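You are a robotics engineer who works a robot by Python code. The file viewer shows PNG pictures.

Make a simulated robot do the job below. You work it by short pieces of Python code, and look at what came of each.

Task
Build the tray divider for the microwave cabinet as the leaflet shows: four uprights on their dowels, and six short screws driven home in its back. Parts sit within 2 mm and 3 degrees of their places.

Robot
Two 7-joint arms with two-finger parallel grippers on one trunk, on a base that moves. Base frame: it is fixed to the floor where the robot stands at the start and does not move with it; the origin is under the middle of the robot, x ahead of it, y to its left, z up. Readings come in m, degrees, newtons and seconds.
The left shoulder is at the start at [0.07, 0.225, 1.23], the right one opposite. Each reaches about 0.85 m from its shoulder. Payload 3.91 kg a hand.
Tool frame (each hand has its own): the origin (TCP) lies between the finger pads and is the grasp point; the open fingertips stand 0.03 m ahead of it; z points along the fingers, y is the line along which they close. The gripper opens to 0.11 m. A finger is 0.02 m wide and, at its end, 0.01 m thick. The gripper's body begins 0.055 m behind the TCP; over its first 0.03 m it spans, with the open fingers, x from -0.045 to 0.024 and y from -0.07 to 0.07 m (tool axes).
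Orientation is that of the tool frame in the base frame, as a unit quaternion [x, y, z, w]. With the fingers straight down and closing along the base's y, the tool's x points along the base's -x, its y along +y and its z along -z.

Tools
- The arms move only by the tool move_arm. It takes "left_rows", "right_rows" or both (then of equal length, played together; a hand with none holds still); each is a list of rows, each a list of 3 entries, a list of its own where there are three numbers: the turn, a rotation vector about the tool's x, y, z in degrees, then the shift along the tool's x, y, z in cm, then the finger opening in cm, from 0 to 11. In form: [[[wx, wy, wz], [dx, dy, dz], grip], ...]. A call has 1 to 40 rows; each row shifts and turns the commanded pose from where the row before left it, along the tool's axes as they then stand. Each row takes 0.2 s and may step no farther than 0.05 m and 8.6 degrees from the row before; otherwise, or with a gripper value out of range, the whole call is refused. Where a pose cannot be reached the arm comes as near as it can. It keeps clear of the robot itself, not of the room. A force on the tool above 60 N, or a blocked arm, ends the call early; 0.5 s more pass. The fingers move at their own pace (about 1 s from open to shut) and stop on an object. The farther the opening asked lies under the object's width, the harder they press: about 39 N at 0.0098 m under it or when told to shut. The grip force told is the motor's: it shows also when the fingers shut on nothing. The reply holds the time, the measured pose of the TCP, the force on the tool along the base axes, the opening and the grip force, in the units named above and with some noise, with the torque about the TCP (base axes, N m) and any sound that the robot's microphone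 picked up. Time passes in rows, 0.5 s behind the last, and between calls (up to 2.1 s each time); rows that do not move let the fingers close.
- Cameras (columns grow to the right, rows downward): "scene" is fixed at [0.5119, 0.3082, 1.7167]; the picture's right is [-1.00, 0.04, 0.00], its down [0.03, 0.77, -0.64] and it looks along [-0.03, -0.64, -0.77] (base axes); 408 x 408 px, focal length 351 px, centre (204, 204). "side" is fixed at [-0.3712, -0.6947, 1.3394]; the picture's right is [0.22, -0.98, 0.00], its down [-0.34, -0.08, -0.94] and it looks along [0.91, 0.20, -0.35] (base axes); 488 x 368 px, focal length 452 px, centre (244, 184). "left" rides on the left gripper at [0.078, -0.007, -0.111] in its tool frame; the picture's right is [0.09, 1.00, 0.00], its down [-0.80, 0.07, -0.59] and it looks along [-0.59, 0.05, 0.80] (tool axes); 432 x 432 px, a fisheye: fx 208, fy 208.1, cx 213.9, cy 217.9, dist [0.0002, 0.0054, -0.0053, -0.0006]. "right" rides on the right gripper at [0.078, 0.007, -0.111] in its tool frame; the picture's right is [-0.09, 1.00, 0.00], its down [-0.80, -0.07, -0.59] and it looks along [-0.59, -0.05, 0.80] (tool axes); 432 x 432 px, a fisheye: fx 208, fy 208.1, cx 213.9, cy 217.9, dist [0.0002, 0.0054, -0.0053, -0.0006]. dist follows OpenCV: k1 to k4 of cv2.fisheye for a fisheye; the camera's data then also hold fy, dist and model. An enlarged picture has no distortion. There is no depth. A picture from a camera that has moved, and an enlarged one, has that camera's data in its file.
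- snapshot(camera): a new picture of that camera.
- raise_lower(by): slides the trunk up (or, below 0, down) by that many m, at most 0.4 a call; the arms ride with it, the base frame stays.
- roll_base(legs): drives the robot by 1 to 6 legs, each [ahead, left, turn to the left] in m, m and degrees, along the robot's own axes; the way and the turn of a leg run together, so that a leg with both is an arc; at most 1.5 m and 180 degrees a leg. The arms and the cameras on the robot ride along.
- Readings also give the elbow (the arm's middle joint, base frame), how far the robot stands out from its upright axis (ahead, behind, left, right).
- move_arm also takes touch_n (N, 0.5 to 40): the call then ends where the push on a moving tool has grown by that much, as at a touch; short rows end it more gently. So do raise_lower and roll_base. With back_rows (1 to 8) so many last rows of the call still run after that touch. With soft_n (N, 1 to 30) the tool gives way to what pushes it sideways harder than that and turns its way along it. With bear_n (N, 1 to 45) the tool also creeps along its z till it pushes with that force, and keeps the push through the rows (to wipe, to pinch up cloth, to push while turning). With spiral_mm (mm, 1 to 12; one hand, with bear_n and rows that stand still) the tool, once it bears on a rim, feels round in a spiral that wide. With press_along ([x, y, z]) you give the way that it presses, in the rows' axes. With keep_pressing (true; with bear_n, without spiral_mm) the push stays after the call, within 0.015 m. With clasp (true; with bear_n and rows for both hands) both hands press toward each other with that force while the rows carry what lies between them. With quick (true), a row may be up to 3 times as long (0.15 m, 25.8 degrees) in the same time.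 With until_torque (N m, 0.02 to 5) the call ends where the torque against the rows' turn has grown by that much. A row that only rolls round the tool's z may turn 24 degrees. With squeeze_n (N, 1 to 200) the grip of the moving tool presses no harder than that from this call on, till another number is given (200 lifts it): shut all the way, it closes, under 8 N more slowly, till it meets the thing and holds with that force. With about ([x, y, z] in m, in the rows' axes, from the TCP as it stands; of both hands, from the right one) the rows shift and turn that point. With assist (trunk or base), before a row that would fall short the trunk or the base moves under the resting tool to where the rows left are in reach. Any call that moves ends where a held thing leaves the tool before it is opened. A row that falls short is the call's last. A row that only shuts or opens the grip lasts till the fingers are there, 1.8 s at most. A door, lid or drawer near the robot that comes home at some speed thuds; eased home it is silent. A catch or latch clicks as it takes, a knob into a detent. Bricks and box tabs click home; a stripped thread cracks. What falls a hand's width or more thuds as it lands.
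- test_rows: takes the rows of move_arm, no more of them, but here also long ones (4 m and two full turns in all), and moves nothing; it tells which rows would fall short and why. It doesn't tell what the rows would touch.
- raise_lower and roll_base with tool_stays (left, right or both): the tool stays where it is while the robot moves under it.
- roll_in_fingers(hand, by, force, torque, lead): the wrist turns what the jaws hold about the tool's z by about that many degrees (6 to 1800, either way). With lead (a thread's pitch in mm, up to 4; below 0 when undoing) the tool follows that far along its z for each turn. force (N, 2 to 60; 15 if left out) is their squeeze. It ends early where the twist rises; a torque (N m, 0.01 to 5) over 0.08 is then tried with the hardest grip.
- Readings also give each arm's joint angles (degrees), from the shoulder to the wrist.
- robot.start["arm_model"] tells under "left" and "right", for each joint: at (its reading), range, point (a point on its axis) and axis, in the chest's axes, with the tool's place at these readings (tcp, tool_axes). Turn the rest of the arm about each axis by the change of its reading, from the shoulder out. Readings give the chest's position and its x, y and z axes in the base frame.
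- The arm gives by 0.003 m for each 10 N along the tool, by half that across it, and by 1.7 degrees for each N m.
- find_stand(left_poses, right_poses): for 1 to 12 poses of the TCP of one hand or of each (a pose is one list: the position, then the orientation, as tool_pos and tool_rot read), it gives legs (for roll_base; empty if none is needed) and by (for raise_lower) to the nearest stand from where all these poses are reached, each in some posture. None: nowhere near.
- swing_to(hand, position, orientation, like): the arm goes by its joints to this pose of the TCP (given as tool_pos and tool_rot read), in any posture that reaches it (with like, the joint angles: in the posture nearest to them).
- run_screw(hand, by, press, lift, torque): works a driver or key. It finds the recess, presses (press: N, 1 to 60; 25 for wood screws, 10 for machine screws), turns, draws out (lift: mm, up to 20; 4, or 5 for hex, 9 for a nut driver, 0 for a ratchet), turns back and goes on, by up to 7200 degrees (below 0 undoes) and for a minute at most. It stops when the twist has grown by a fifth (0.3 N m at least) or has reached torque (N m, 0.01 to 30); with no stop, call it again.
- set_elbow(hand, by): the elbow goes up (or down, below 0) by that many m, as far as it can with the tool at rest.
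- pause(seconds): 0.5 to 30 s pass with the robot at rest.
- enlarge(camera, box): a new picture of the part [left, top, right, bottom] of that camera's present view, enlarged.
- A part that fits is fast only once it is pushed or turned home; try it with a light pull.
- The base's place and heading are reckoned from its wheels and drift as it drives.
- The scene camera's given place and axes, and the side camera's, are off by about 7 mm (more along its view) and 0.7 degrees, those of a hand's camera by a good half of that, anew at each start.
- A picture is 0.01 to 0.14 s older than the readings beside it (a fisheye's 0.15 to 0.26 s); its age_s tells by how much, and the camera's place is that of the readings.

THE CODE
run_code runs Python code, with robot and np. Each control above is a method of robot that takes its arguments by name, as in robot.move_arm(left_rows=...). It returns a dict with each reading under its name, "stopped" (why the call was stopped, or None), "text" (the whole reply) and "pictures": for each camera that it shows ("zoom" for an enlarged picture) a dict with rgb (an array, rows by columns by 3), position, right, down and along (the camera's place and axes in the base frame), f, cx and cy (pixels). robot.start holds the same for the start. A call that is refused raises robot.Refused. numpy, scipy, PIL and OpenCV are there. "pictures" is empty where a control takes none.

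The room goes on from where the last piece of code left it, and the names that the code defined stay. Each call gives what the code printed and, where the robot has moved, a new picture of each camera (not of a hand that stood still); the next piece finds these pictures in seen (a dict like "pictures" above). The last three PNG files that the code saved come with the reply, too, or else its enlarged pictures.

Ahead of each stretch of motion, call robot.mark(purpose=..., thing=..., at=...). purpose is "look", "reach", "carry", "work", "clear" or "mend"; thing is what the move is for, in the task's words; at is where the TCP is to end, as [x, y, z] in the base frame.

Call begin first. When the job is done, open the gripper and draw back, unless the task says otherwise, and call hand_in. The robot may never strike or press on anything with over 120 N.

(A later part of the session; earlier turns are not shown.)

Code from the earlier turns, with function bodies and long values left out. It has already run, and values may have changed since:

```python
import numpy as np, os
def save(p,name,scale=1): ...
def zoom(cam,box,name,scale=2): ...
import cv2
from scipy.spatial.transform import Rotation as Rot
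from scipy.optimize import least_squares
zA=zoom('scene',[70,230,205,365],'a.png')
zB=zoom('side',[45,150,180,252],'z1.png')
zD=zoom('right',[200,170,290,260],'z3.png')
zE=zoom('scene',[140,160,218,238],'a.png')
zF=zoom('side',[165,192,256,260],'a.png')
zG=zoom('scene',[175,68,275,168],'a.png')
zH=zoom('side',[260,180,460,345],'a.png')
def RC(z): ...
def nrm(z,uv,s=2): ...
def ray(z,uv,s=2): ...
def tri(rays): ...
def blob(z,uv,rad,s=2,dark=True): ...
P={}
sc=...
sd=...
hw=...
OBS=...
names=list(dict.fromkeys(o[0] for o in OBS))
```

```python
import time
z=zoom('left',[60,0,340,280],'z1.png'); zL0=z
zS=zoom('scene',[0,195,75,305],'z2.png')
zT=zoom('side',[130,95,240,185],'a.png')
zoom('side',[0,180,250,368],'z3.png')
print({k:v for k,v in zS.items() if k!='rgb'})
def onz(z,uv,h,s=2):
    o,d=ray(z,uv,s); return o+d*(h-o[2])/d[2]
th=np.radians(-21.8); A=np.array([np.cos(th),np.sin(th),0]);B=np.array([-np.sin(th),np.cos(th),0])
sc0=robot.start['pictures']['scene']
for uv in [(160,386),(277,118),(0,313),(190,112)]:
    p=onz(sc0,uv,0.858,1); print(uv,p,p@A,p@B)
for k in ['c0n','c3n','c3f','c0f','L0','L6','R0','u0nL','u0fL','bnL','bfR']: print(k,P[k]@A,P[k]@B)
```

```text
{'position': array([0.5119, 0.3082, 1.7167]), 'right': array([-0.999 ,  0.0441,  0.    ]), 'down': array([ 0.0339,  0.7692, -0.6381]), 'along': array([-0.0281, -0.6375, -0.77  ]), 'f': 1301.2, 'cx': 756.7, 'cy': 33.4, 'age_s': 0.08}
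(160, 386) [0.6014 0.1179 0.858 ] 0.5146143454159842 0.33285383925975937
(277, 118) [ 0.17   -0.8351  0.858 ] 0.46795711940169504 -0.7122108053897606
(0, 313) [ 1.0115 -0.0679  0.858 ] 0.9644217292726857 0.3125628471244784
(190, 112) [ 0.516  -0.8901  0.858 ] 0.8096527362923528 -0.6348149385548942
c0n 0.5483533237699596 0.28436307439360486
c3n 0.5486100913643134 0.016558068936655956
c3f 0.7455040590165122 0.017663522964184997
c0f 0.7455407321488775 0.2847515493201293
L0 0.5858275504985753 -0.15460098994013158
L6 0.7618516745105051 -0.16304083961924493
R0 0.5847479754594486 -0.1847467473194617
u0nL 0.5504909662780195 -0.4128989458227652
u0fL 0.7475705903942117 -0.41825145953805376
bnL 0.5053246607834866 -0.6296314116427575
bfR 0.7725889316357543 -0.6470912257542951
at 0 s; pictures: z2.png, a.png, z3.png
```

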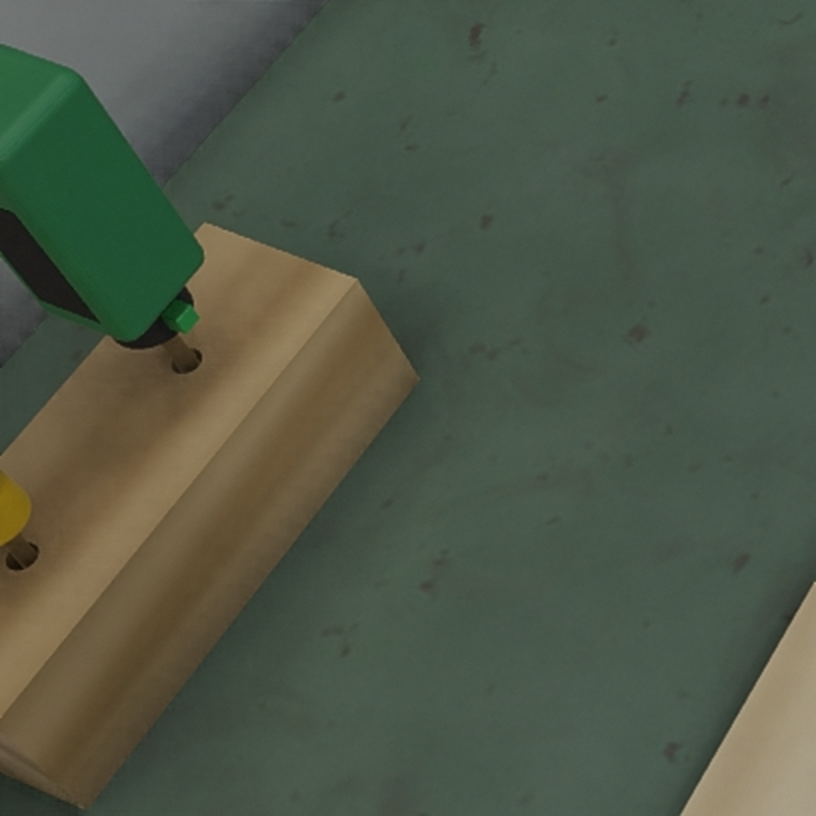

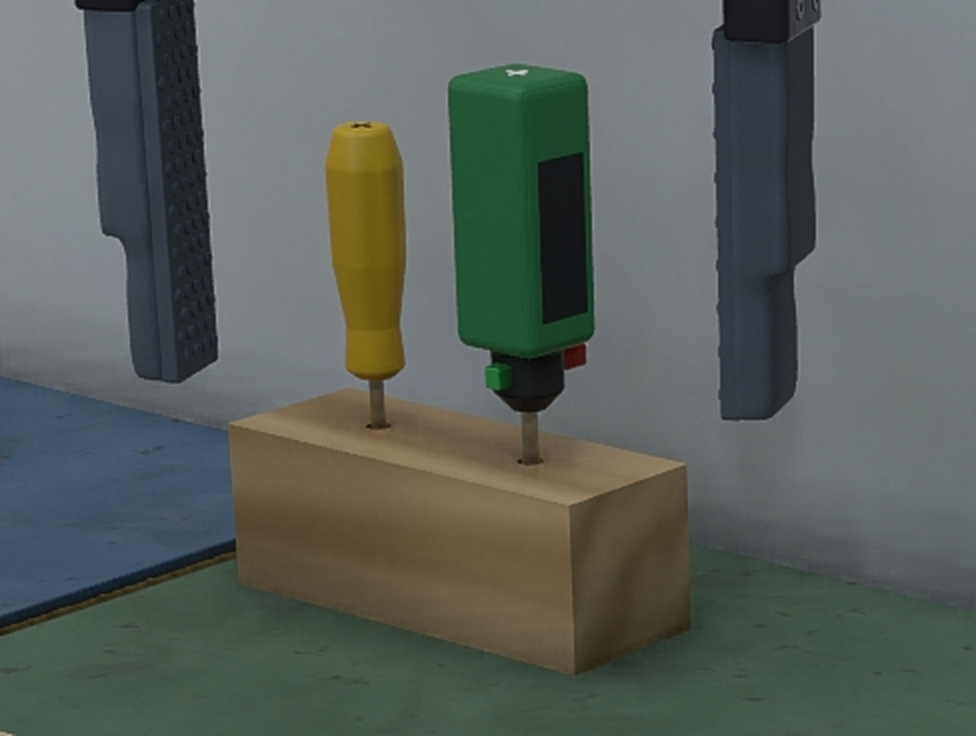

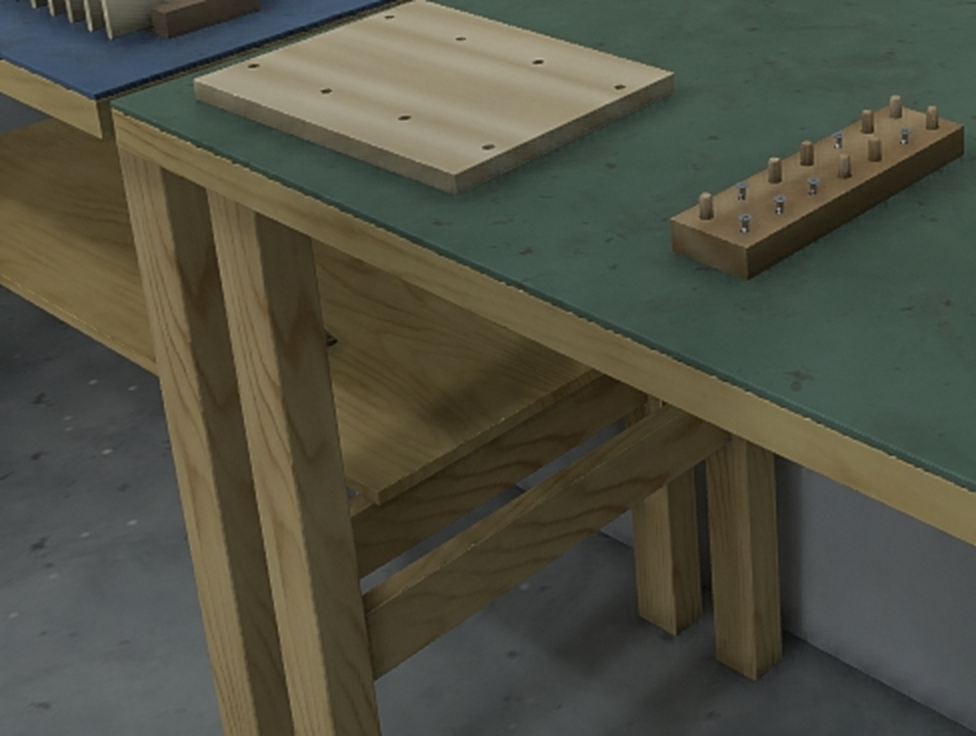

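```python
for k,a,b in [('edh',(187,361),(530,461)),('mdh',(22,556),(378,426)),('stRn',(357,279),(570,505)),('stRf',(205,223),(686,464)),('stRnb',(419,378),(575,674))]:
    OBS+=[(k,'scene',zS,a),(k,'side',zT,b)]
    p,e=tri([ray(zS,a),ray(zT,b)]);P[k]=p;print(k,p,e,p@A,p@B)
# driver top: along side ray above the hole
def above(z,uv,p,s=2):
    o,d=ray(z,uv,s); t=((p[:2]-o[:2])@d[:2])/(d[:2]@d[:2]); return o+t*d
for n,uv in [('top',(517,72)),('bodybot',(527,345)),('nose',(529,408)),('hole',(530,461))]: print(n,above(zT,uv,P['edh']))
AM=robot.start['arm_model']
def fk(side,q,full=False):
    m=AM[side];R=np.eye(3);t=np.zeros(3);pts=[];axs=[]
    for i in range(7):
        p=np.array(m['point'][i]);a=np.array(m['axis'][i]);a=a/np.linalg.norm(a)
        pts.append(R@p+t);axs.append(R@a)
        Ri=Rot.from_rotvec(a*np.radians(q[i]-m['at'][i])).as_matrix()
        t=t+R@(p-Ri@p);R=R@Ri
    tp=R@np.array(m['tcp'])+t; TR=R@np.array(m['tool_axes']).T
    return (tp,TR,np.array(pts),np.array(axs)) if full else (tp,TR)
for s in('left','right'):
    for q in ([0,0,0,0,0,0,0],[0,0,0,90,0,0,0]):
        tp,TR,pts,axs=fk(s,q,True);print(s,q,tp);print(TR);print(np.c_[pts,axs])
```

```text
edh [ 0.9617 -0.2228  0.928 ] [np.float64(5.3), np.float64(5.3)] 0.97567225631891 0.15031485823296528
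mdh [ 0.9958 -0.146   0.9279] [np.float64(5.2), np.float64(5.2)] 0.9787464283345156 0.2342723920973303
stRn [ 0.9096 -0.2565  0.9277] [np.float64(5.2), np.float64(5.2)] 0.939862673210135 0.09961347596786607
stRf [ 0.9719 -0.284   0.9281] [np.float64(5.6), np.float64(5.6)] 1.007864441312505 0.09727819588520213
stRnb [ 0.9085 -0.2567  0.8601] [np.float64(5.7), np.float64(5.7)] 0.938859591701836 0.09901561779429853
top [ 0.9609 -0.2206  1.0781]
bodybot [ 0.9607 -0.2199  0.9713]
nose [ 0.9606 -0.2196  0.9458]
hole [ 0.9604 -0.2191  0.9242]
left [0, 0, 0, 0, 0, 0, 0] [ 0.0691  0.2255 -0.8502]
[[-1.      0.0002  0.002 ]
 [ 0.0002  1.     -0.0021]
 [-0.002  -0.0021 -1.    ]]
[[ 0.0674  0.1573  0.      0.     -1.      0.0019]
 [ 0.0674  0.2273 -0.0002  1.      0.      0.002 ]
 [ 0.0675  0.2271 -0.0902 -0.002   0.0019  1.    ]
 [ 0.0879  0.2268 -0.3001 -0.0001 -1.      0.002 ]
 [ 0.0685  0.2262 -0.5852  1.     -0.0001  0.002 ]
 [ 0.0687  0.226  -0.6602 -0.0002 -1.      0.0021]
 [ 0.0688  0.2258 -0.7152 -0.002   0.0021  1.    ]]
left [0, 0, 0, 90, 0, 0, 0] [ 0.638   0.2265 -0.319 ]
[[ 0.002   0.0002  1.    ]
 [-0.0018  1.     -0.0002]
 [-1.     -0.0019  0.002 ]]
[[ 0.0674  0.1573  0.      0.     -1.      0.0019]
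 [ 0.0674  0.2273 -0.0002  1.      0.      0.002 ]
 [ 0.0675  0.2271 -0.0902 -0.002   0.0019  1.    ]
 [ 0.0879  0.2268 -0.3001 -0.0001 -1.      0.002 ]
 [ 0.373   0.2267 -0.3196 -0.002   0.0019  1.    ]
 [ 0.448   0.2266 -0.3193 -0.0002 -1.      0.0019]
 [ 0.503   0.2266 -0.3192 -1.      0.0002 -0.002 ]]
right [0, 0, 0, 0, 0, 0, 0] [ 0.0692 -0.2243 -0.8493]
[[-1.     -0.0001  0.0021]
 [-0.0002  1.     -0.0019]
 [-0.0021 -0.0019 -1.    ]]
[[ 0.0674 -0.1527  0.0006  0.     -1.      0.0019]
 [ 0.0674 -0.2227  0.0007 -1.      0.     -0.0021]
 [ 0.0676 -0.2229 -0.0893  0.0022 -0.0018 -1.    ]
 [ 0.0881 -0.2233 -0.2993  0.0001 -1.      0.0018]
 [ 0.0688 -0.2238 -0.5843 -1.     -0.0001 -0.0021]
 [ 0.0689 -0.224  -0.6593  0.0001 -1.      0.0019]
 [ 0.069  -0.2241 -0.7143  0.0021 -0.0019 -1.    ]]
right [0, 0, 0, 90, 0, 0, 0] [ 0.6381 -0.2233 -0.3182]
[[ 0.0021 -0.      1.    ]
 [-0.0019  1.      0.    ]
 [-1.     -0.0019  0.0021]]
[[ 0.0674 -0.1527  0.0006  0.     -1.      0.0019]
 [ 0.0674 -0.2227  0.0007 -1.      0.     -0.0021]
 [ 0.0676 -0.2229 -0.0893  0.0022 -0.0018 -1.    ]
 [ 0.0881 -0.2233 -0.2993  0.0001 -1.      0.0018]
 [ 0.3731 -0.2233 -0.3186  0.0021 -0.0019 -1.    ]
 [ 0.4481 -0.2233 -0.3185  0.     -1.      0.0019]
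 [ 0.5031 -0.2233 -0.3184  1.      0.      0.0021]]
at 0 s; pictures: none, as the robot has not moved
```

```python
Z=np.array([0,0,1.])
def Rxz(x,z):
    x=np.array(x,float);z=np.array(z,float);z/=np.linalg.norm(z);x=x-z*(x@z);x/=np.linalg.norm(x);return np.stack([x,np.cross(z,x),z],1)
LO=np.array([r[0] for r in AM['left']['range']]);HI=np.array([r[1] for r in AM['left']['range']])
def ik(side,p,R,q0,w=0.002,marg=4):
    q0=np.clip(np.array(q0,float),LO+marg+.01,HI-marg-.01)
    def f(q):
        tp,TR=fk(side,q); return np.r_[(tp-p)*100,Rot.from_matrix(TR@R.T).as_rotvec()*20,w*(q-q0)]
    s=least_squares(f,q0,bounds=(LO+marg,HI-marg),max_nfev=60); r=f(s.x)
    return s.x,np.linalg.norm(r[:3])*10,np.degrees(np.linalg.norm(r[3:6])/20)
X=np.array([1.,0,0]);Y=np.array([0,1.,0])
Rd=Rxz(-X,-Z); R90=Rxz(-Y,-Z)
def chk(ra,rb,h):
    o=np.array([ra,rb,h])
    for side,lst in (('left',[('dw near',(0.586,-0.155,0.915),R90),('dw far',(0.762,-0.193,0.915),R90),('h0n',(0.588,0.271,0.91),R90),('h0f',(0.706,0.271,0.91),R90),('h3f',(0.706,0.03,0.91),R90),('drv',(0.976,0.15,1.045),Rd),('drvup',(0.976,0.15,1.13),Rd)]),
                     ('right',[('u0',(0.649,-0.42,0.97),Rd),('u0up',(0.649,-0.42,1.05),Rd),('p0',(0.647,0.271,0.98),Rd),('p3',(0.647,0.03,0.98),Rd),('bk',(0.64,-0.638,1.0),Rd)])):
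        q=AM[side]['at']
        for n,p,R in lst:
            q,e,a=ik(side,np.array(p)-o,R,q); print(side,n,np.round(q),round(e,1),round(a,1),'elbow',np.round(fk(side,q,True)[2][3]+o,2))
chk(0.27,0.0,1.23)
for i in range(4):
    r=robot.snapshot(camera='left'); print(r['text'][:300],{k:v for k,v in r['pictures']['left'].items() if k in('position','right','along')})
print(r.keys())
```

```text
left dw near [ 103.  -19. -110.   89.  -66.   13.  -72.] 0.0 0.0 elbow [0.61 0.11 1.29]
left dw far [  83.  -19.  -91.   47.  -79.   -5. -115.] 19.7 7.4 elbow [0.61 0.11 1.2 ]
left h0n [  91.   74. -104.  133.  -80.   -9. -122.] 0.0 0.0 elbow [0.44 0.51 1.23]
left h0f [  92.   58. -103.  108.  -79.   -3. -131.] 0.0 0.0 elbow [0.51 0.47 1.23]
left h3f [  90.   18. -100.   96.  -80.   -1. -102.] 0.0 0.0 elbow [0.63 0.3  1.22]
left drv [ 122.    9. -143.   70.  -37.   35. -168.] 61.8 35.1 elbow [0.6  0.26 1.38]
left drvup [ 129.   11. -143.   68.  -35.   44. -168.] 63.0 35.7 elbow [0.58 0.27 1.41]
right u0 [-17. 120.  -3. 115. -58.  17. 124.] 0.0 0.0 elbow [ 0.4  -0.48  1.37]
right u0up [ -5. 125.  -3. 116. -66.  28. 122.] 0.0 0.0 elbow [ 0.37 -0.47  1.4 ]
right p0 [-62. 143.  61. 130. -25.   3. 168.] 227.2 46.0 elbow [ 0.56 -0.39  1.34]
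right p3 [-62. 143.  62. 125. -48.  12. 168.] 70.4 22.9 elbow [ 0.56 -0.39  1.34]
right bk [-23. 132. -29.  83. -34.  44. 104.] 0.0 0.0 elbow [ 0.43 -0.45  1.4 ]
taken {'position': array([ 0.2278, -0.0464,  1.289 ]), 'right': array([-0.0881,  0.9961,  0.0015]), 'along': array([ 0.5922,  0.0537, -0.804 ])}
taken {'position': array([ 0.2278, -0.0464,  1.289 ]), 'right': array([-0.0881,  0.9961,  0.0015]), 'along': array([ 0.5922,  0.0537, -0.804 ])}
taken {'position': array([ 0.2278, -0.0464,  1.289 ]), 'right': array([-0.0881,  0.9961,  0.0015]), 'along': array([ 0.5922,  0.0537, -0.804 ])}
taken {'position': array([ 0.2278, -0.0464,  1.289 ]), 'right': array([-0.0881,  0.9961,  0.0015]), 'along': array([ 0.5922,  0.0537, -0.804 ])}
dict_keys(['stopped', 'text', 'taken', 'pictures'])
at 0 s; pictures: none, as the robot has not moved
```

View /workdir/runs/start0/z1.png

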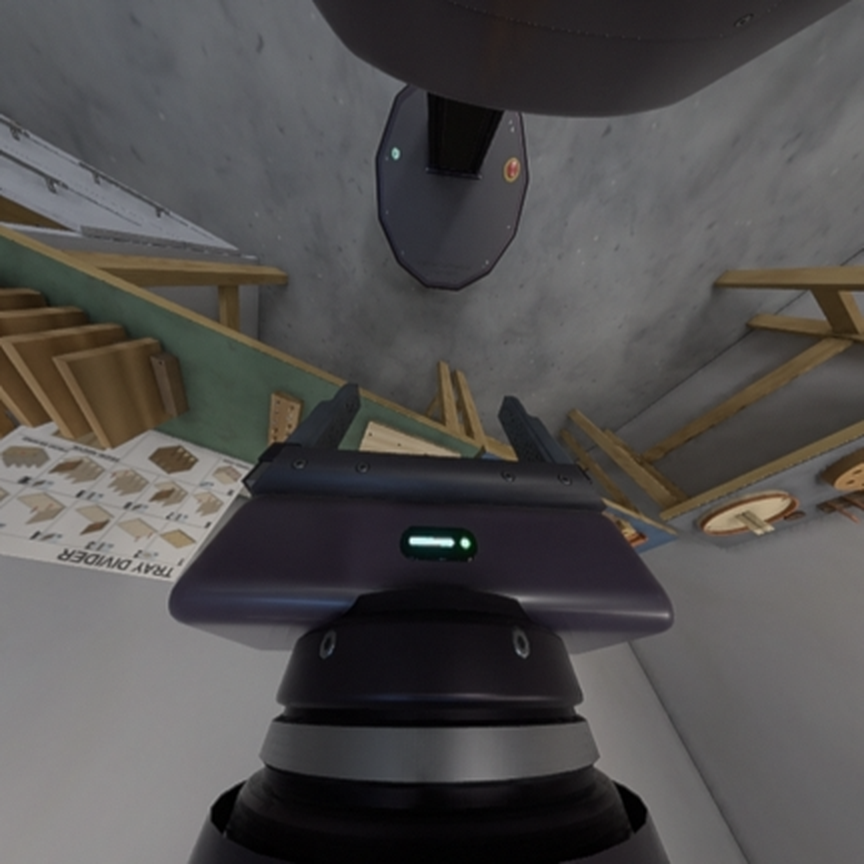

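```python
def rotm(a,t):
    c,s=np.cos(t),np.sin(t);x,y,z=a;C=1-c
    return np.array([[c+x*x*C,x*y*C-z*s,x*z*C+y*s],[y*x*C+z*s,c+y*y*C,y*z*C-x*s],[z*x*C-y*s,z*y*C+x*s,c+z*z*C]])
_M={s:(np.array(AM[s]['point']),np.array(AM[s]['axis'])/np.linalg.norm(AM[s]['axis'],axis=1)[:,None],np.array(AM[s]['at']),np.array(AM[s]['tcp']),Rot.from_matrix(np.array(AM[s]['tool_axes']).T).as_matrix()) for s in AM}
def fk(side,q,full=False):
    Pt,Ax,at,tcp,T0=_M[side];R=np.eye(3);t=np.zeros(3);pts=np.zeros((7,3));axs=np.zeros((7,3));dq=np.radians(np.array(q)-at)
    for i in range(7):
        pts[i]=R@Pt[i]+t;axs[i]=R@Ax[i];Ri=rotm(Ax[i],dq[i]);t=t+R@(Pt[i]-Ri@Pt[i]);R=R@Ri
    return (R@tcp+t,R@T0,pts,axs) if full else (R@tcp+t,R@T0)
def ik(side,p,R,q0,it=80,center=0.3):
    q=np.array(q0,float)
    for k in range(it):
        tp,TR,pts,axs=fk(side,q,True)
        e=np.r_[p-tp,0.25*cv2.Rodrigues(R@TR.T)[0].ravel()]
        J=np.r_[np.cross(axs,tp-pts).T,0.25*axs.T]
        Ji=J.T@np.linalg.inv(J@J.T+1e-4*np.eye(6))
        g=np.exp(-(q-LO)/12)-np.exp(-(HI-q)/12)
        dq=np.degrees(Ji@e)+(center*20*(np.eye(7)-Ji@J)@g if k<it-8 else 0)
        dq*=min(1,15/np.abs(dq).max()); q=np.clip(q+dq,LO,HI)
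    tp,TR=fk(side,q)
    return q,np.linalg.norm(p-tp)*1000,np.degrees(np.linalg.norm(cv2.Rodrigues(R@TR.T)[0]))
def marg(q): return np.minimum(q-LO,HI-q).min()
LL=[('dw near',(0.586,-0.155,0.915),R90),('dw far',(0.762,-0.193,0.915),R90),('h0n',(0.588,0.271,0.91),R90),('h0f',(0.706,0.271,0.91),R90),('h3f',(0.706,0.03,0.91),R90),('drv',(0.976,0.15,1.045),Rd)]
RL=[('u0',(0.649,-0.42,0.97),Rd),('u0up',(0.649,-0.42,1.05),Rd),('p0',(0.647,0.271,0.98),Rd),('p0up',(0.647,0.271,1.05),Rd),('p3',(0.647,0.03,0.98),Rd),('bk',(0.64,-0.638,1.0),Rd)]
def chk(ra,rb,h,seeds=([30,25,-20,70,-20,-80,0],[90,30,-90,90,-70,-10,-90])):
    o=np.array([ra,rb,h]);print('---',o)
    for side,lst in (('left',LL),('right',RL)):
        for n,p,R in lst:
            out=''
            for sd_ in seeds:
                q0=np.array(sd_,float)
                if side=='right': q0[6]*=-1
                q,e,a=ik(side,np.array(p)-o,R,q0); out+=f' | {np.round(q).astype(int)} e{e:.0f} m{marg(q):.0f} el{np.round(fk(side,q,True)[2][3]+o,2)}'
            print(side,n,out)
for h in (1.23,1.33,1.42): chk(0.27,0.02,h)
```

```text
--- [0.27 0.02 1.23]
code11:20: RuntimeWarning: divide by zero encountered in scalar divide
  dq*=min(1,15/np.abs(dq).max()); q=np.clip(q+dq,LO,HI)
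left dw near  | [  18  -18  -63   91   19 -115  136] e6 m0 el[0.44 0.14 0.97] | [ 102  -22 -109   84  -68   13  -73] e0 m1 el[0.6  0.12 1.28]
left dw far  | [  41  -23  -35   51    6 -102  131] e128 m0 el[0.53 0.12 1.03] | [  83  -23  -85    5  -84  -10 -133] e211 m0 el[0.6  0.11 1.2 ]
left h0n  | [ -18    6    1  137   12 -115   81] e18 m0 el[0.27 0.28 0.94] | [ 107   67 -122  134  -73   -7 -116] e0 m10 el[0.47 0.52 1.26]
left h0f  | [   6    4    0  115    8 -115   83] e20 m0 el[0.39 0.27 0.93] | [ 107   52 -123  110  -68    4 -124] e0 m16 el[0.53 0.47 1.28]
left h3f  | [  16   -4  -35  102   13 -115  113] e12 m0 el[0.44 0.21 0.95] | [ 106    9 -120   97  -61   12  -93] e0 m23 el[0.63 0.28 1.3 ]
left drv  | [  73   -8   -1   31   -6 -105   14] e0 m10 el[0.63 0.2  1.16] | [ 116   -7 -147   41   -9   77 -172] e197 m0 el[0.61 0.2  1.35]
right u0  | [  12    8   34  117    1 -115  -35] e54 m0 el[ 0.41 -0.26  0.95] | [ 111   86 -111  107  -84    1  111] e26 m0 el[ 0.37 -0.5   1.24]
right u0up  | [  24   15   32  120   -1 -115  -35] e108 m0 el[ 0.47 -0.29  0.98] | [ 161   80 -147  108  -84   12  111] e76 m0 el[ 0.37 -0.5   1.28]
right p0  | [  34  -23  -55   70   24 -115   39] e115 m0 el[ 0.5  -0.07  1.01] | [ 98 -23 -97  50 -84  12 172] e106 m0 el[ 0.6  -0.07  1.27]
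right p0up  | [  41  -23  -52   73   22 -115   40] e142 m0 el[ 0.52 -0.07  1.03] | [112 -23 -98  51 -84  27 172] e102 m0 el[ 0.59 -0.07  1.33]
right p3  | [  15   -8  -38  116    5 -115   35] e59 m0 el[ 0.43 -0.15  0.95] | [ 96  14 -94 107 -84   5 172] e10 m0 el[ 0.63 -0.26  1.26]
right bk  | [  28   32   49   80   -4 -115  -52] e22 m0 el[ 0.46 -0.38  1.02] | [ 134   81 -137   60  -84    7   66] e29 m0 el[ 0.39 -0.5   1.26]
--- [0.27 0.02 1.33]
left dw near  | [  14  -16  -65   81   29 -102  127] e0 m7 el[0.41 0.15 1.06] | [  78  -22 -110   71  -72   -5  -86] e0 m1 el[0.6  0.12 1.27]
left dw far  | [ 42 -23 -32  34 -14 -85 149] e126 m0 el[0.53 0.12 1.14] | [  83  -23 -147   30  -51   40  -91] e190 m0 el[0.61 0.12 1.28]
left h0n  | [ -23   10   -6  125   30 -103   70] e0 m12 el[0.24 0.29 1.05] | [  79   64 -113  122  -64  -21 -126] e0 m20 el[0.48 0.51 1.29]
left h0f  | [   0    7   -6  104   26 -105   70] e0 m10 el[0.36 0.28 1.03] | [  86   50 -116  100  -62   -7 -131] e0 m22 el[0.54 0.46 1.31]
left h3f  | [  13   -1  -40   91   31 -104   99] e0 m11 el[0.42 0.23 1.04] | [  87    8 -117   86  -62    0 -102] e0 m22 el[0.64 0.27 1.31]
left drv  | [ 68  -7  -3  25  -7 -93  15] e0 m16 el[0.62 0.21 1.24] | [ 103   -8 -147   32  -10   73 -172] e189 m0 el[0.63 0.2  1.38]
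right u0  | [   4    1   36  109   -4 -114  -33] e0 m1 el[ 0.38 -0.22  1.03] | [  82   84 -100  103  -73   -5  108] e0 m11 el[ 0.39 -0.5   1.32]
right u0up  | [   9    7   34  116    1 -115  -35] e41 m0 el[ 0.4  -0.25  1.04] | [ 102   86 -106  107  -84    0  110] e10 m0 el[ 0.38 -0.5   1.33]
right p0  | [  25  -23  -52   64   10 -103   49] e100 m0 el[ 0.46 -0.07  1.09] | [ 78 -23 -95  41 -84  -8 166] e128 m0 el[ 0.6  -0.07  1.27]
right p0up  | [  31  -23  -56   68   24 -114   39] e109 m0 el[ 0.49 -0.07  1.11] | [ 92 -23 -97  48 -84   7 172] e111 m0 el[ 0.61 -0.07  1.34]
right p3  | [   7   -2  -40  109    7 -115   33] e1 m0 el[ 0.39 -0.18  1.04] | [ 81  13 -96 100 -83 -10 172] e0 m0 el[ 0.63 -0.25  1.28]
right bk  | [  24   26   57   74  -22 -110  -39] e0 m5 el[ 0.46 -0.35  1.1 ] | [  91   82 -106   59  -77    8   68] e0 m7 el[ 0.4  -0.5   1.33]
--- [0.27 0.02 1.42]
left dw near  | [  9 -17 -59  68  21 -87 130] e0 m6 el[0.39 0.14 1.14] | [  54  -21  -99   52  -72  -29 -109] e0 m2 el[0.56 0.12 1.26]
left dw far  | [ 48 -23 -30   8  -2 -67 139] e199 m0 el[0.55 0.12 1.25] | [  64  -23 -147    5   -8   57  -55] e121 m0 el[0.57 0.12 1.28]
left h0n  | [-23  -1  -2 110  32 -87  60] e0 m22 el[0.24 0.24 1.14] | [  63   58 -110  108  -52  -26 -136] e0 m32 el[0.49 0.49 1.33]
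left h0f  | [ -1   0  -2  91  30 -90  62] e0 m23 el[0.35 0.25 1.12] | [  72   44 -113   87  -54  -11 -138] e0 m30 el[0.55 0.44 1.34]
left h3f  | [  9  -7 -34  77  31 -88  94] e0 m16 el[0.4  0.2  1.13] | [  71    7 -113   71  -61  -10 -115] e0 m23 el[0.62 0.26 1.31]
left drv  | [ 64  -8  -4  17   0 -81   8] e11 m15 el[0.61 0.2  1.31] | [  79   -9 -147    3   -3   76 -172] e143 m0 el[0.62 0.19 1.35]
right u0  | [   3   -2   42   98  -22 -100  -20] e0 m15 el[ 0.37 -0.2   1.12] | [  68   77 -100   94  -58   -7  105] e0 m26 el[ 0.42 -0.49  1.39]
right u0up  | [   4    0   37  109   -6 -112  -32] e0 m3 el[ 0.38 -0.22  1.12] | [  81   83 -100  102  -71   -5  108] e0 m13 el[ 0.39 -0.5   1.41]
right p0  | [ 25 -23 -48  51 -12 -89  68] e97 m0 el[ 0.46 -0.07  1.18] | [ 36 -23 -45  39 -54 -82 108] e118 m0 el[ 0.51 -0.07  1.21]
right p0up  | [  24  -23  -51   62    5 -101   53] e98 m0 el[ 0.46 -0.07  1.18] | [ 73 -23 -92  37 -84 -15 162] e135 m0 el[ 0.59 -0.07  1.34]
right p3  | [   2   -1  -38   99    2 -101   36] e0 m14 el[ 0.36 -0.19  1.12] | [  71   12 -101   90  -75  -19  168] e0 m4 el[ 0.62 -0.24  1.32]
right bk  | [ 20  27  58  61 -37 -95 -25] e0 m20 el[ 0.44 -0.36  1.18] | [  73   75 -105   53  -61   15   72] e0 m23 el[ 0.43 -0.49  1.39]
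at 0 s; pictures: none, as the robot has not moved
```

```python
zl=zoom('left',[195,130,275,210],'z1.png')
zr=zoom('scene',[255,150,408,408],'z2.png')
RL=[('dwn',(0.586,-0.155,0.915),R90),('dwf',(0.762,-0.193,0.915),R90),('h0n',(0.588,0.271,0.91),R90),('h0f',(0.706,0.271,0.91),R90),('h0fu',(0.706,0.271,0.96),R90),('u0up',(0.649,-0.42,1.04),Rd),('u3',(0.645,-0.58,0.98),Rd),('u3up',(0.645,-0.58,1.04),Rd),('p0',(0.647,0.271,0.98),Rd),('p0up',(0.647,0.271,1.04),Rd)]
R180=Rxz(X,-Z)
def ev(ra,rb,hd,h,seed,flip,pr=False):
    o=np.array([ra,rb,h]);Rh=rotm(Z,np.radians(-hd));ms=[]
    for n,p,R in RL:
        if flip and R is Rd: R=R180
        q,e,a=ik('right',Rh@(np.array(p)-o),Rh@R,seed,it=50); ms.append(marg(q)-e)
        if pr: print(n,np.round(q),round(e))
    return np.round(ms).astype(int)
import warnings; warnings.filterwarnings('ignore')
for hd in (0,12):
  for rb in (0.10,0.15,0.2):
    for h in (1.33,1.42):
        print(hd,rb,h,ev(0.25,rb,hd,h,[10,5,-10,90,0,-95,-30],False),ev(0.25,rb,hd,h,[80,30,-100,90,-65,-10,20],True))
```

```text
0 0.1 1.33 [ 12  12   7 -19 -26 -22  13   5   2  -6] [ 18  19   3 -53 -27   1  14   4   2   2]
0 0.1 1.42 [ 19  27   7 -31 -15   7  26  17   2   3] [  30   26    3 -196  -87   16   28   19    0    1]
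0 0.15 1.33 [ 11  12  12   5   4 -13  19  11   3 -16] [19 19 12  8  9  1  7  2 11 12]
0 0.15 1.42 [16 28 14  5  5  9 22 24  9  8] [33 27 12  1  6 17  3  6 10 11]
0 0.2 1.33 [ 11  13  11  10   8  -2  -1  22   1 -24] [ 21  19  17  15  16   2 -55 -77  20  21]
0 0.2 1.42 [ 15  29  20  11  10  12 -33  -1  15   6] [ 35  28  17  14  16  17 -40 -67  19  19]
12 0.1 1.33 [ 13  10  12   8   8 -27  11   4   3 -17] [17 19 16 14 15  7 13  0 17 18]
12 0.1 1.42 [10 25 15  9  9  6 25 16 12  7] [31 30 16 10 14 19 33 20 16 17]
12 0.15 1.33 [ 10  11  11  13   7 -17  18  10   1 -26] [20 20 17 16 17  6 19  7 20 21]
12 0.15 1.42 [ 7 26 21 14 13  8 28 23 15  5] [33 31 18 18 16 20 17 20 20 20]
12 0.2 1.33 [  8  11  11  13   5  -6   5  21  -2 -33] [ 23  20  18  17  18   4   3 -19  21  21]
12 0.2 1.42 [  8  27  25  18  17  11 -26  -4  14   4] [ 36  33  19  20  18  20 -37   0  21  20]
at 0 s; pictures: z1.png, z2.png
```

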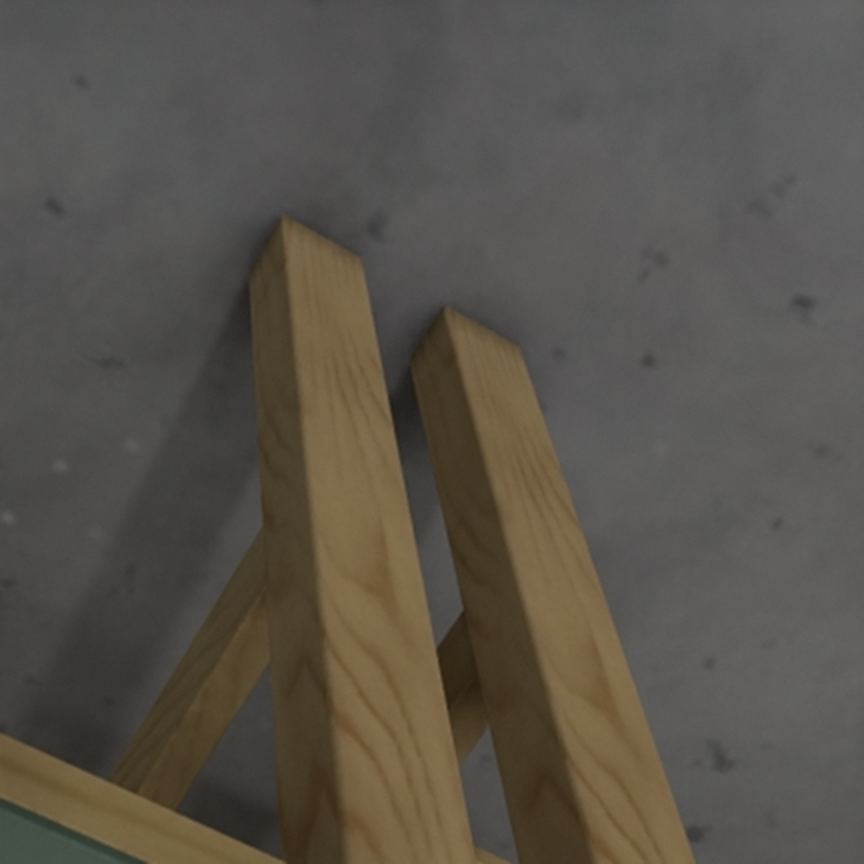

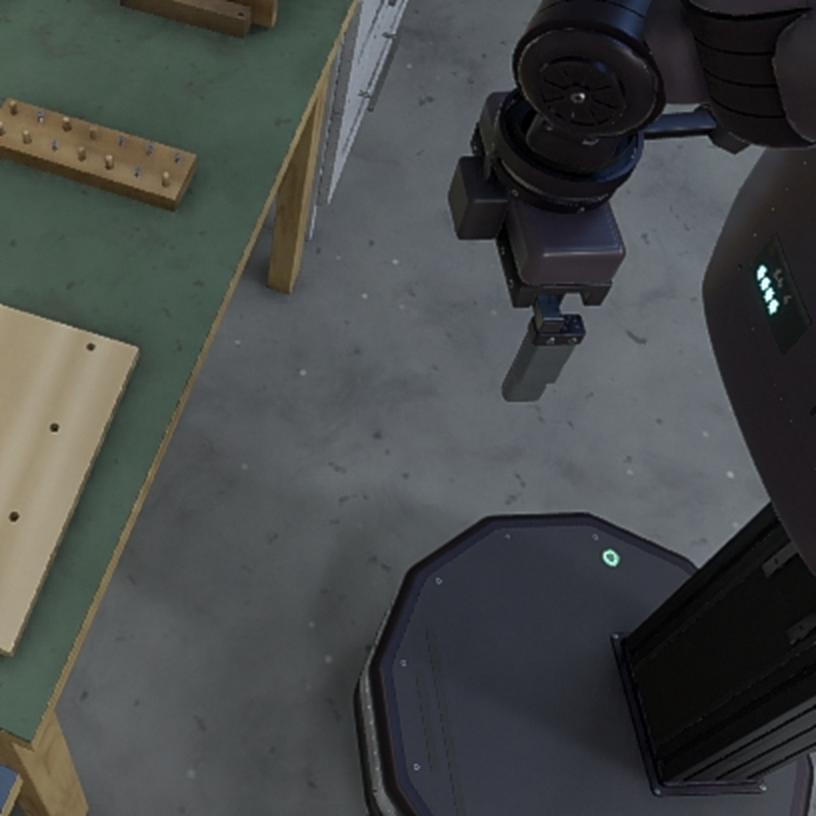

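```python
for uv in [(284,214),(360,258),(248,283),(446,306)]:
    p=onz(zl,uv,0);print(p,p@A,p@B)
for uv in [(357,700),(405,575),(490,516),(585,513)]:
    for h in (0.15,0.25): p=onz(zr,uv,h);print(uv,p,np.hypot(*p[:2]))
zh1=zoom('side',[125,10,245,150],'z1.png')
zh2=zoom('scene',[280,170,380,285],'z2.png')
zh3=zoom('scene',[250,30,345,135],'z3.png')
```

```text
[0.6104 0.04   0.    ] 0.5518826851224075 0.26386075240420265
[0.6334 0.091  0.    ] 0.5543074537615353 0.3197187666382493
[0.6554 0.022  0.    ] 0.6003507075720864 0.2638336809499613
[0.659  0.1501 0.    ] 0.5561297411468742 0.38409204666676977
(357, 700) [ 0.25   -0.0757  0.15  ] 0.26123478541070067
(357, 700) [ 0.2667 -0.0512  0.25  ] 0.27161055863658745
(405, 575) [ 0.1577 -0.2357  0.15  ] 0.28358727195628003
(405, 575) [ 0.1803 -0.201   0.25  ] 0.27001347340926807
(490, 516) [ 0.0186 -0.3154  0.15  ] 0.3159675680702336
(490, 516) [ 0.0501 -0.2756  0.25  ] 0.28013175841885685
(585, 513) [-0.121  -0.3138  0.15  ] 0.3363074290954968
(585, 513) [-0.0806 -0.2741  0.25  ] 0.28569104333513223
at 0 s; pictures: z1.png, z2.png, z3.png
```

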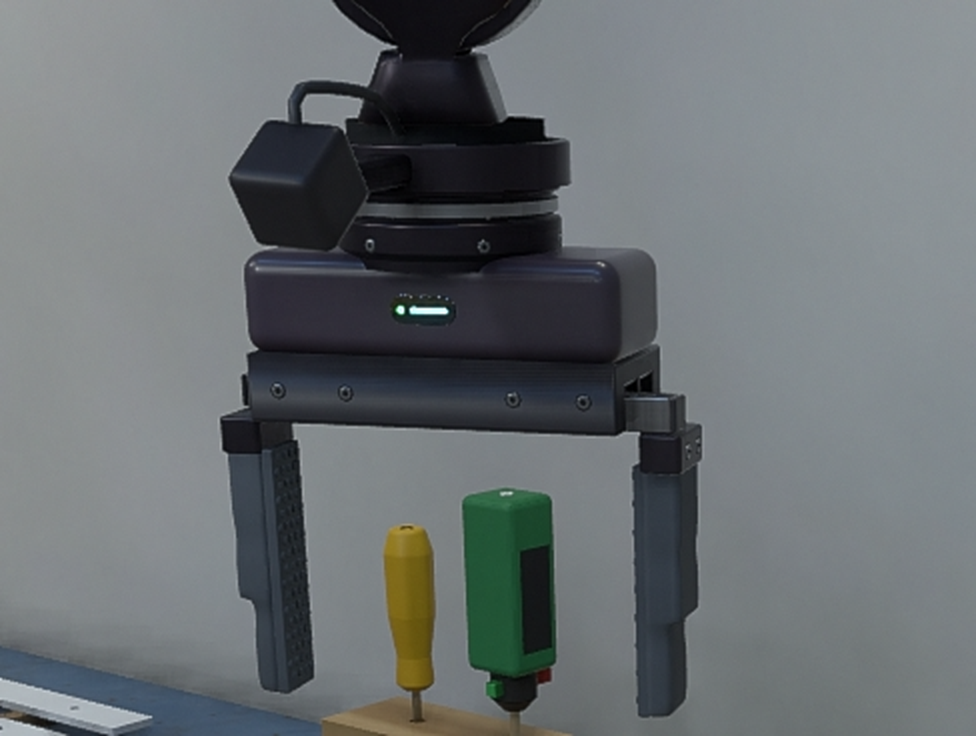

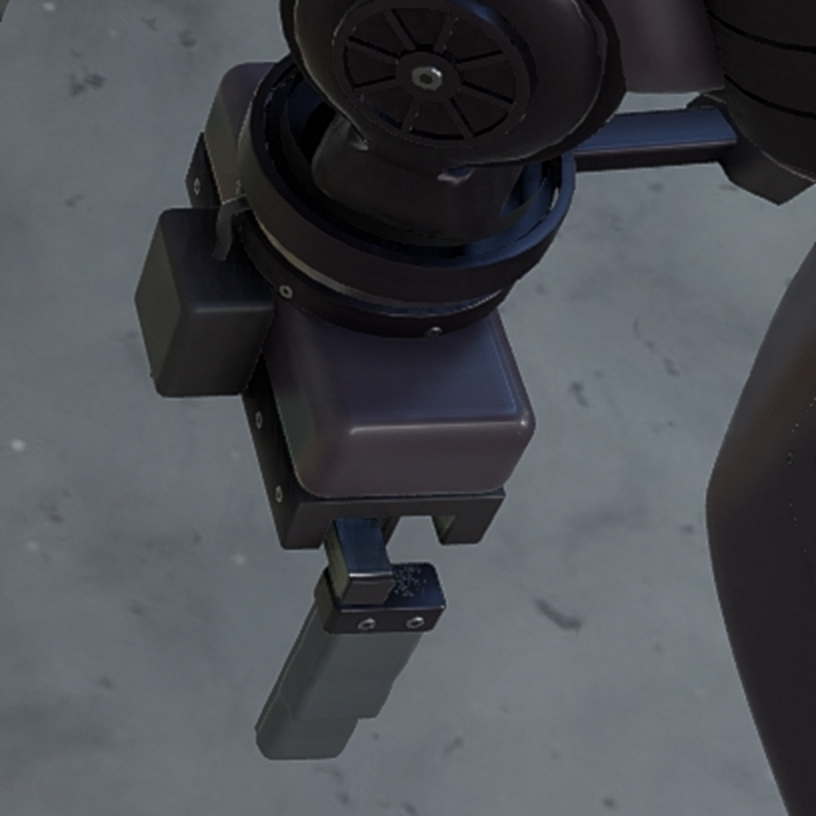

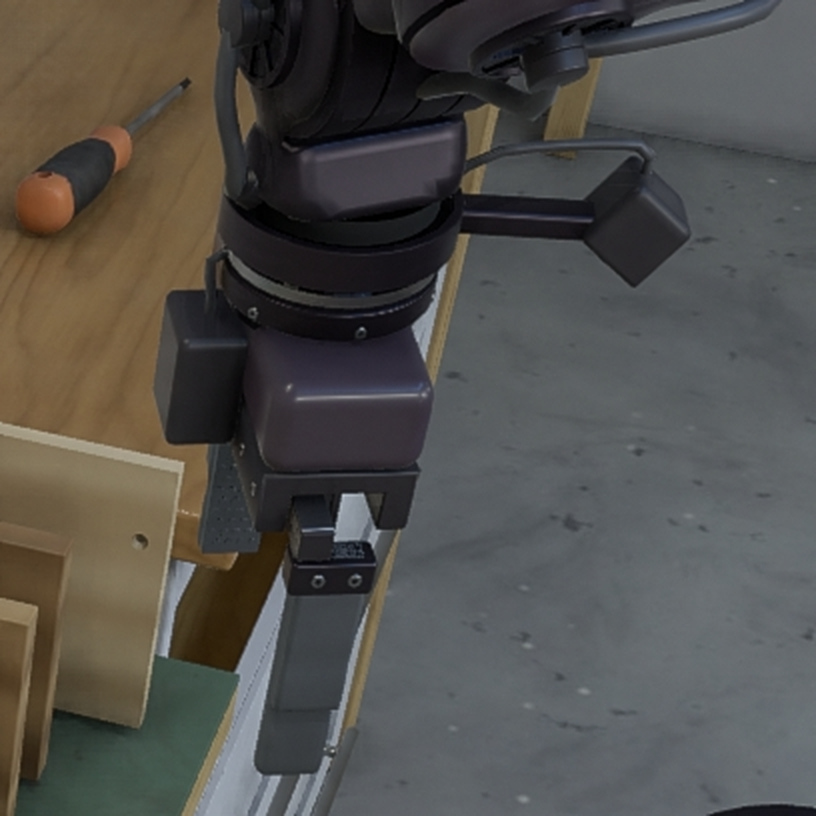

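```python
zfr=zoom('right',[100,160,330,260],'a.png'); zfR1=zoom('right',[100,165,172,237],'a.png'); zfR2=zoom('right',[265,160,337,232],'a.png')
zfL1=zoom('left',[95,160,167,232],'a.png'); zfL2=zoom('left',[260,165,332,237],'a.png')
S={}
def upd(r):
    global S
    S.update({k:v for k,v in r.items() if k not in('pictures','text')}); return r
upd(robot.start)
def pose(side): return np.array(S[side+'_tool_pos']),Rot.from_quat(S[side+'_tool_rot']).as_matrix()
START=dict(S)
robot.mark(purpose='reach',thing='first dowel (stand at the bench)',at=[0.48,-0.47,1.37])
r=upd(robot.raise_lower(by=0.185)); print(r['stopped'])
r=upd(robot.roll_base(legs=[[0.264,0.044,-9.6]])); print(r['text'])
```

```text
None
time: 5.7
left_tool_pos: [0.5633, -0.0676, 1.3623]
left_tool_rot: [0.086, 0.996, 0.001, -0.002]
left_wrist_force: [0.2, 0.3, 0.3]
left_moment: [0.03, 0.02, 0.0]
left_grip_width: 0.1098
left_finger_force: 0.1
left_joint angles: [164.8, 7.3, -116.4, 116.8, -33.4, 58.4, -146.7]
left_elbow: [0.4642, 0.2408, 1.6985]
right_tool_pos: [0.4852, -0.4664, 1.3635]
right_tool_rot: [0.086, 0.996, 0.001, -0.002]
right_wrist_force: [-0.9, -0.2, -0.5]
right_moment: [-0.04, 0.0, 0.01]
right_grip_width: 0.11
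right_finger_force: 0.1
right_joint angles: [25.3, 136.5, -12.5, 119.2, -84.1, 45.2, 105.6]
right_elbow: [0.1887, -0.4058, 1.615]
trunk travel left (down, up): [-0.908, 0.032]
robot x, y, heading: [0.2705, 0.0252, -10.0]
stands out: [0.359, 0.265, 0.316, 0.516]
chest position: [0.2728, 0.0205, 1.4125]
chest axes: [[0.9851, -0.1721, -0.0033], [0.1721, 0.9851, 0.0019], [0.0029, -0.0025, 1.0]]
at 6 s; pictures: scene, right, left, side, a.png
```

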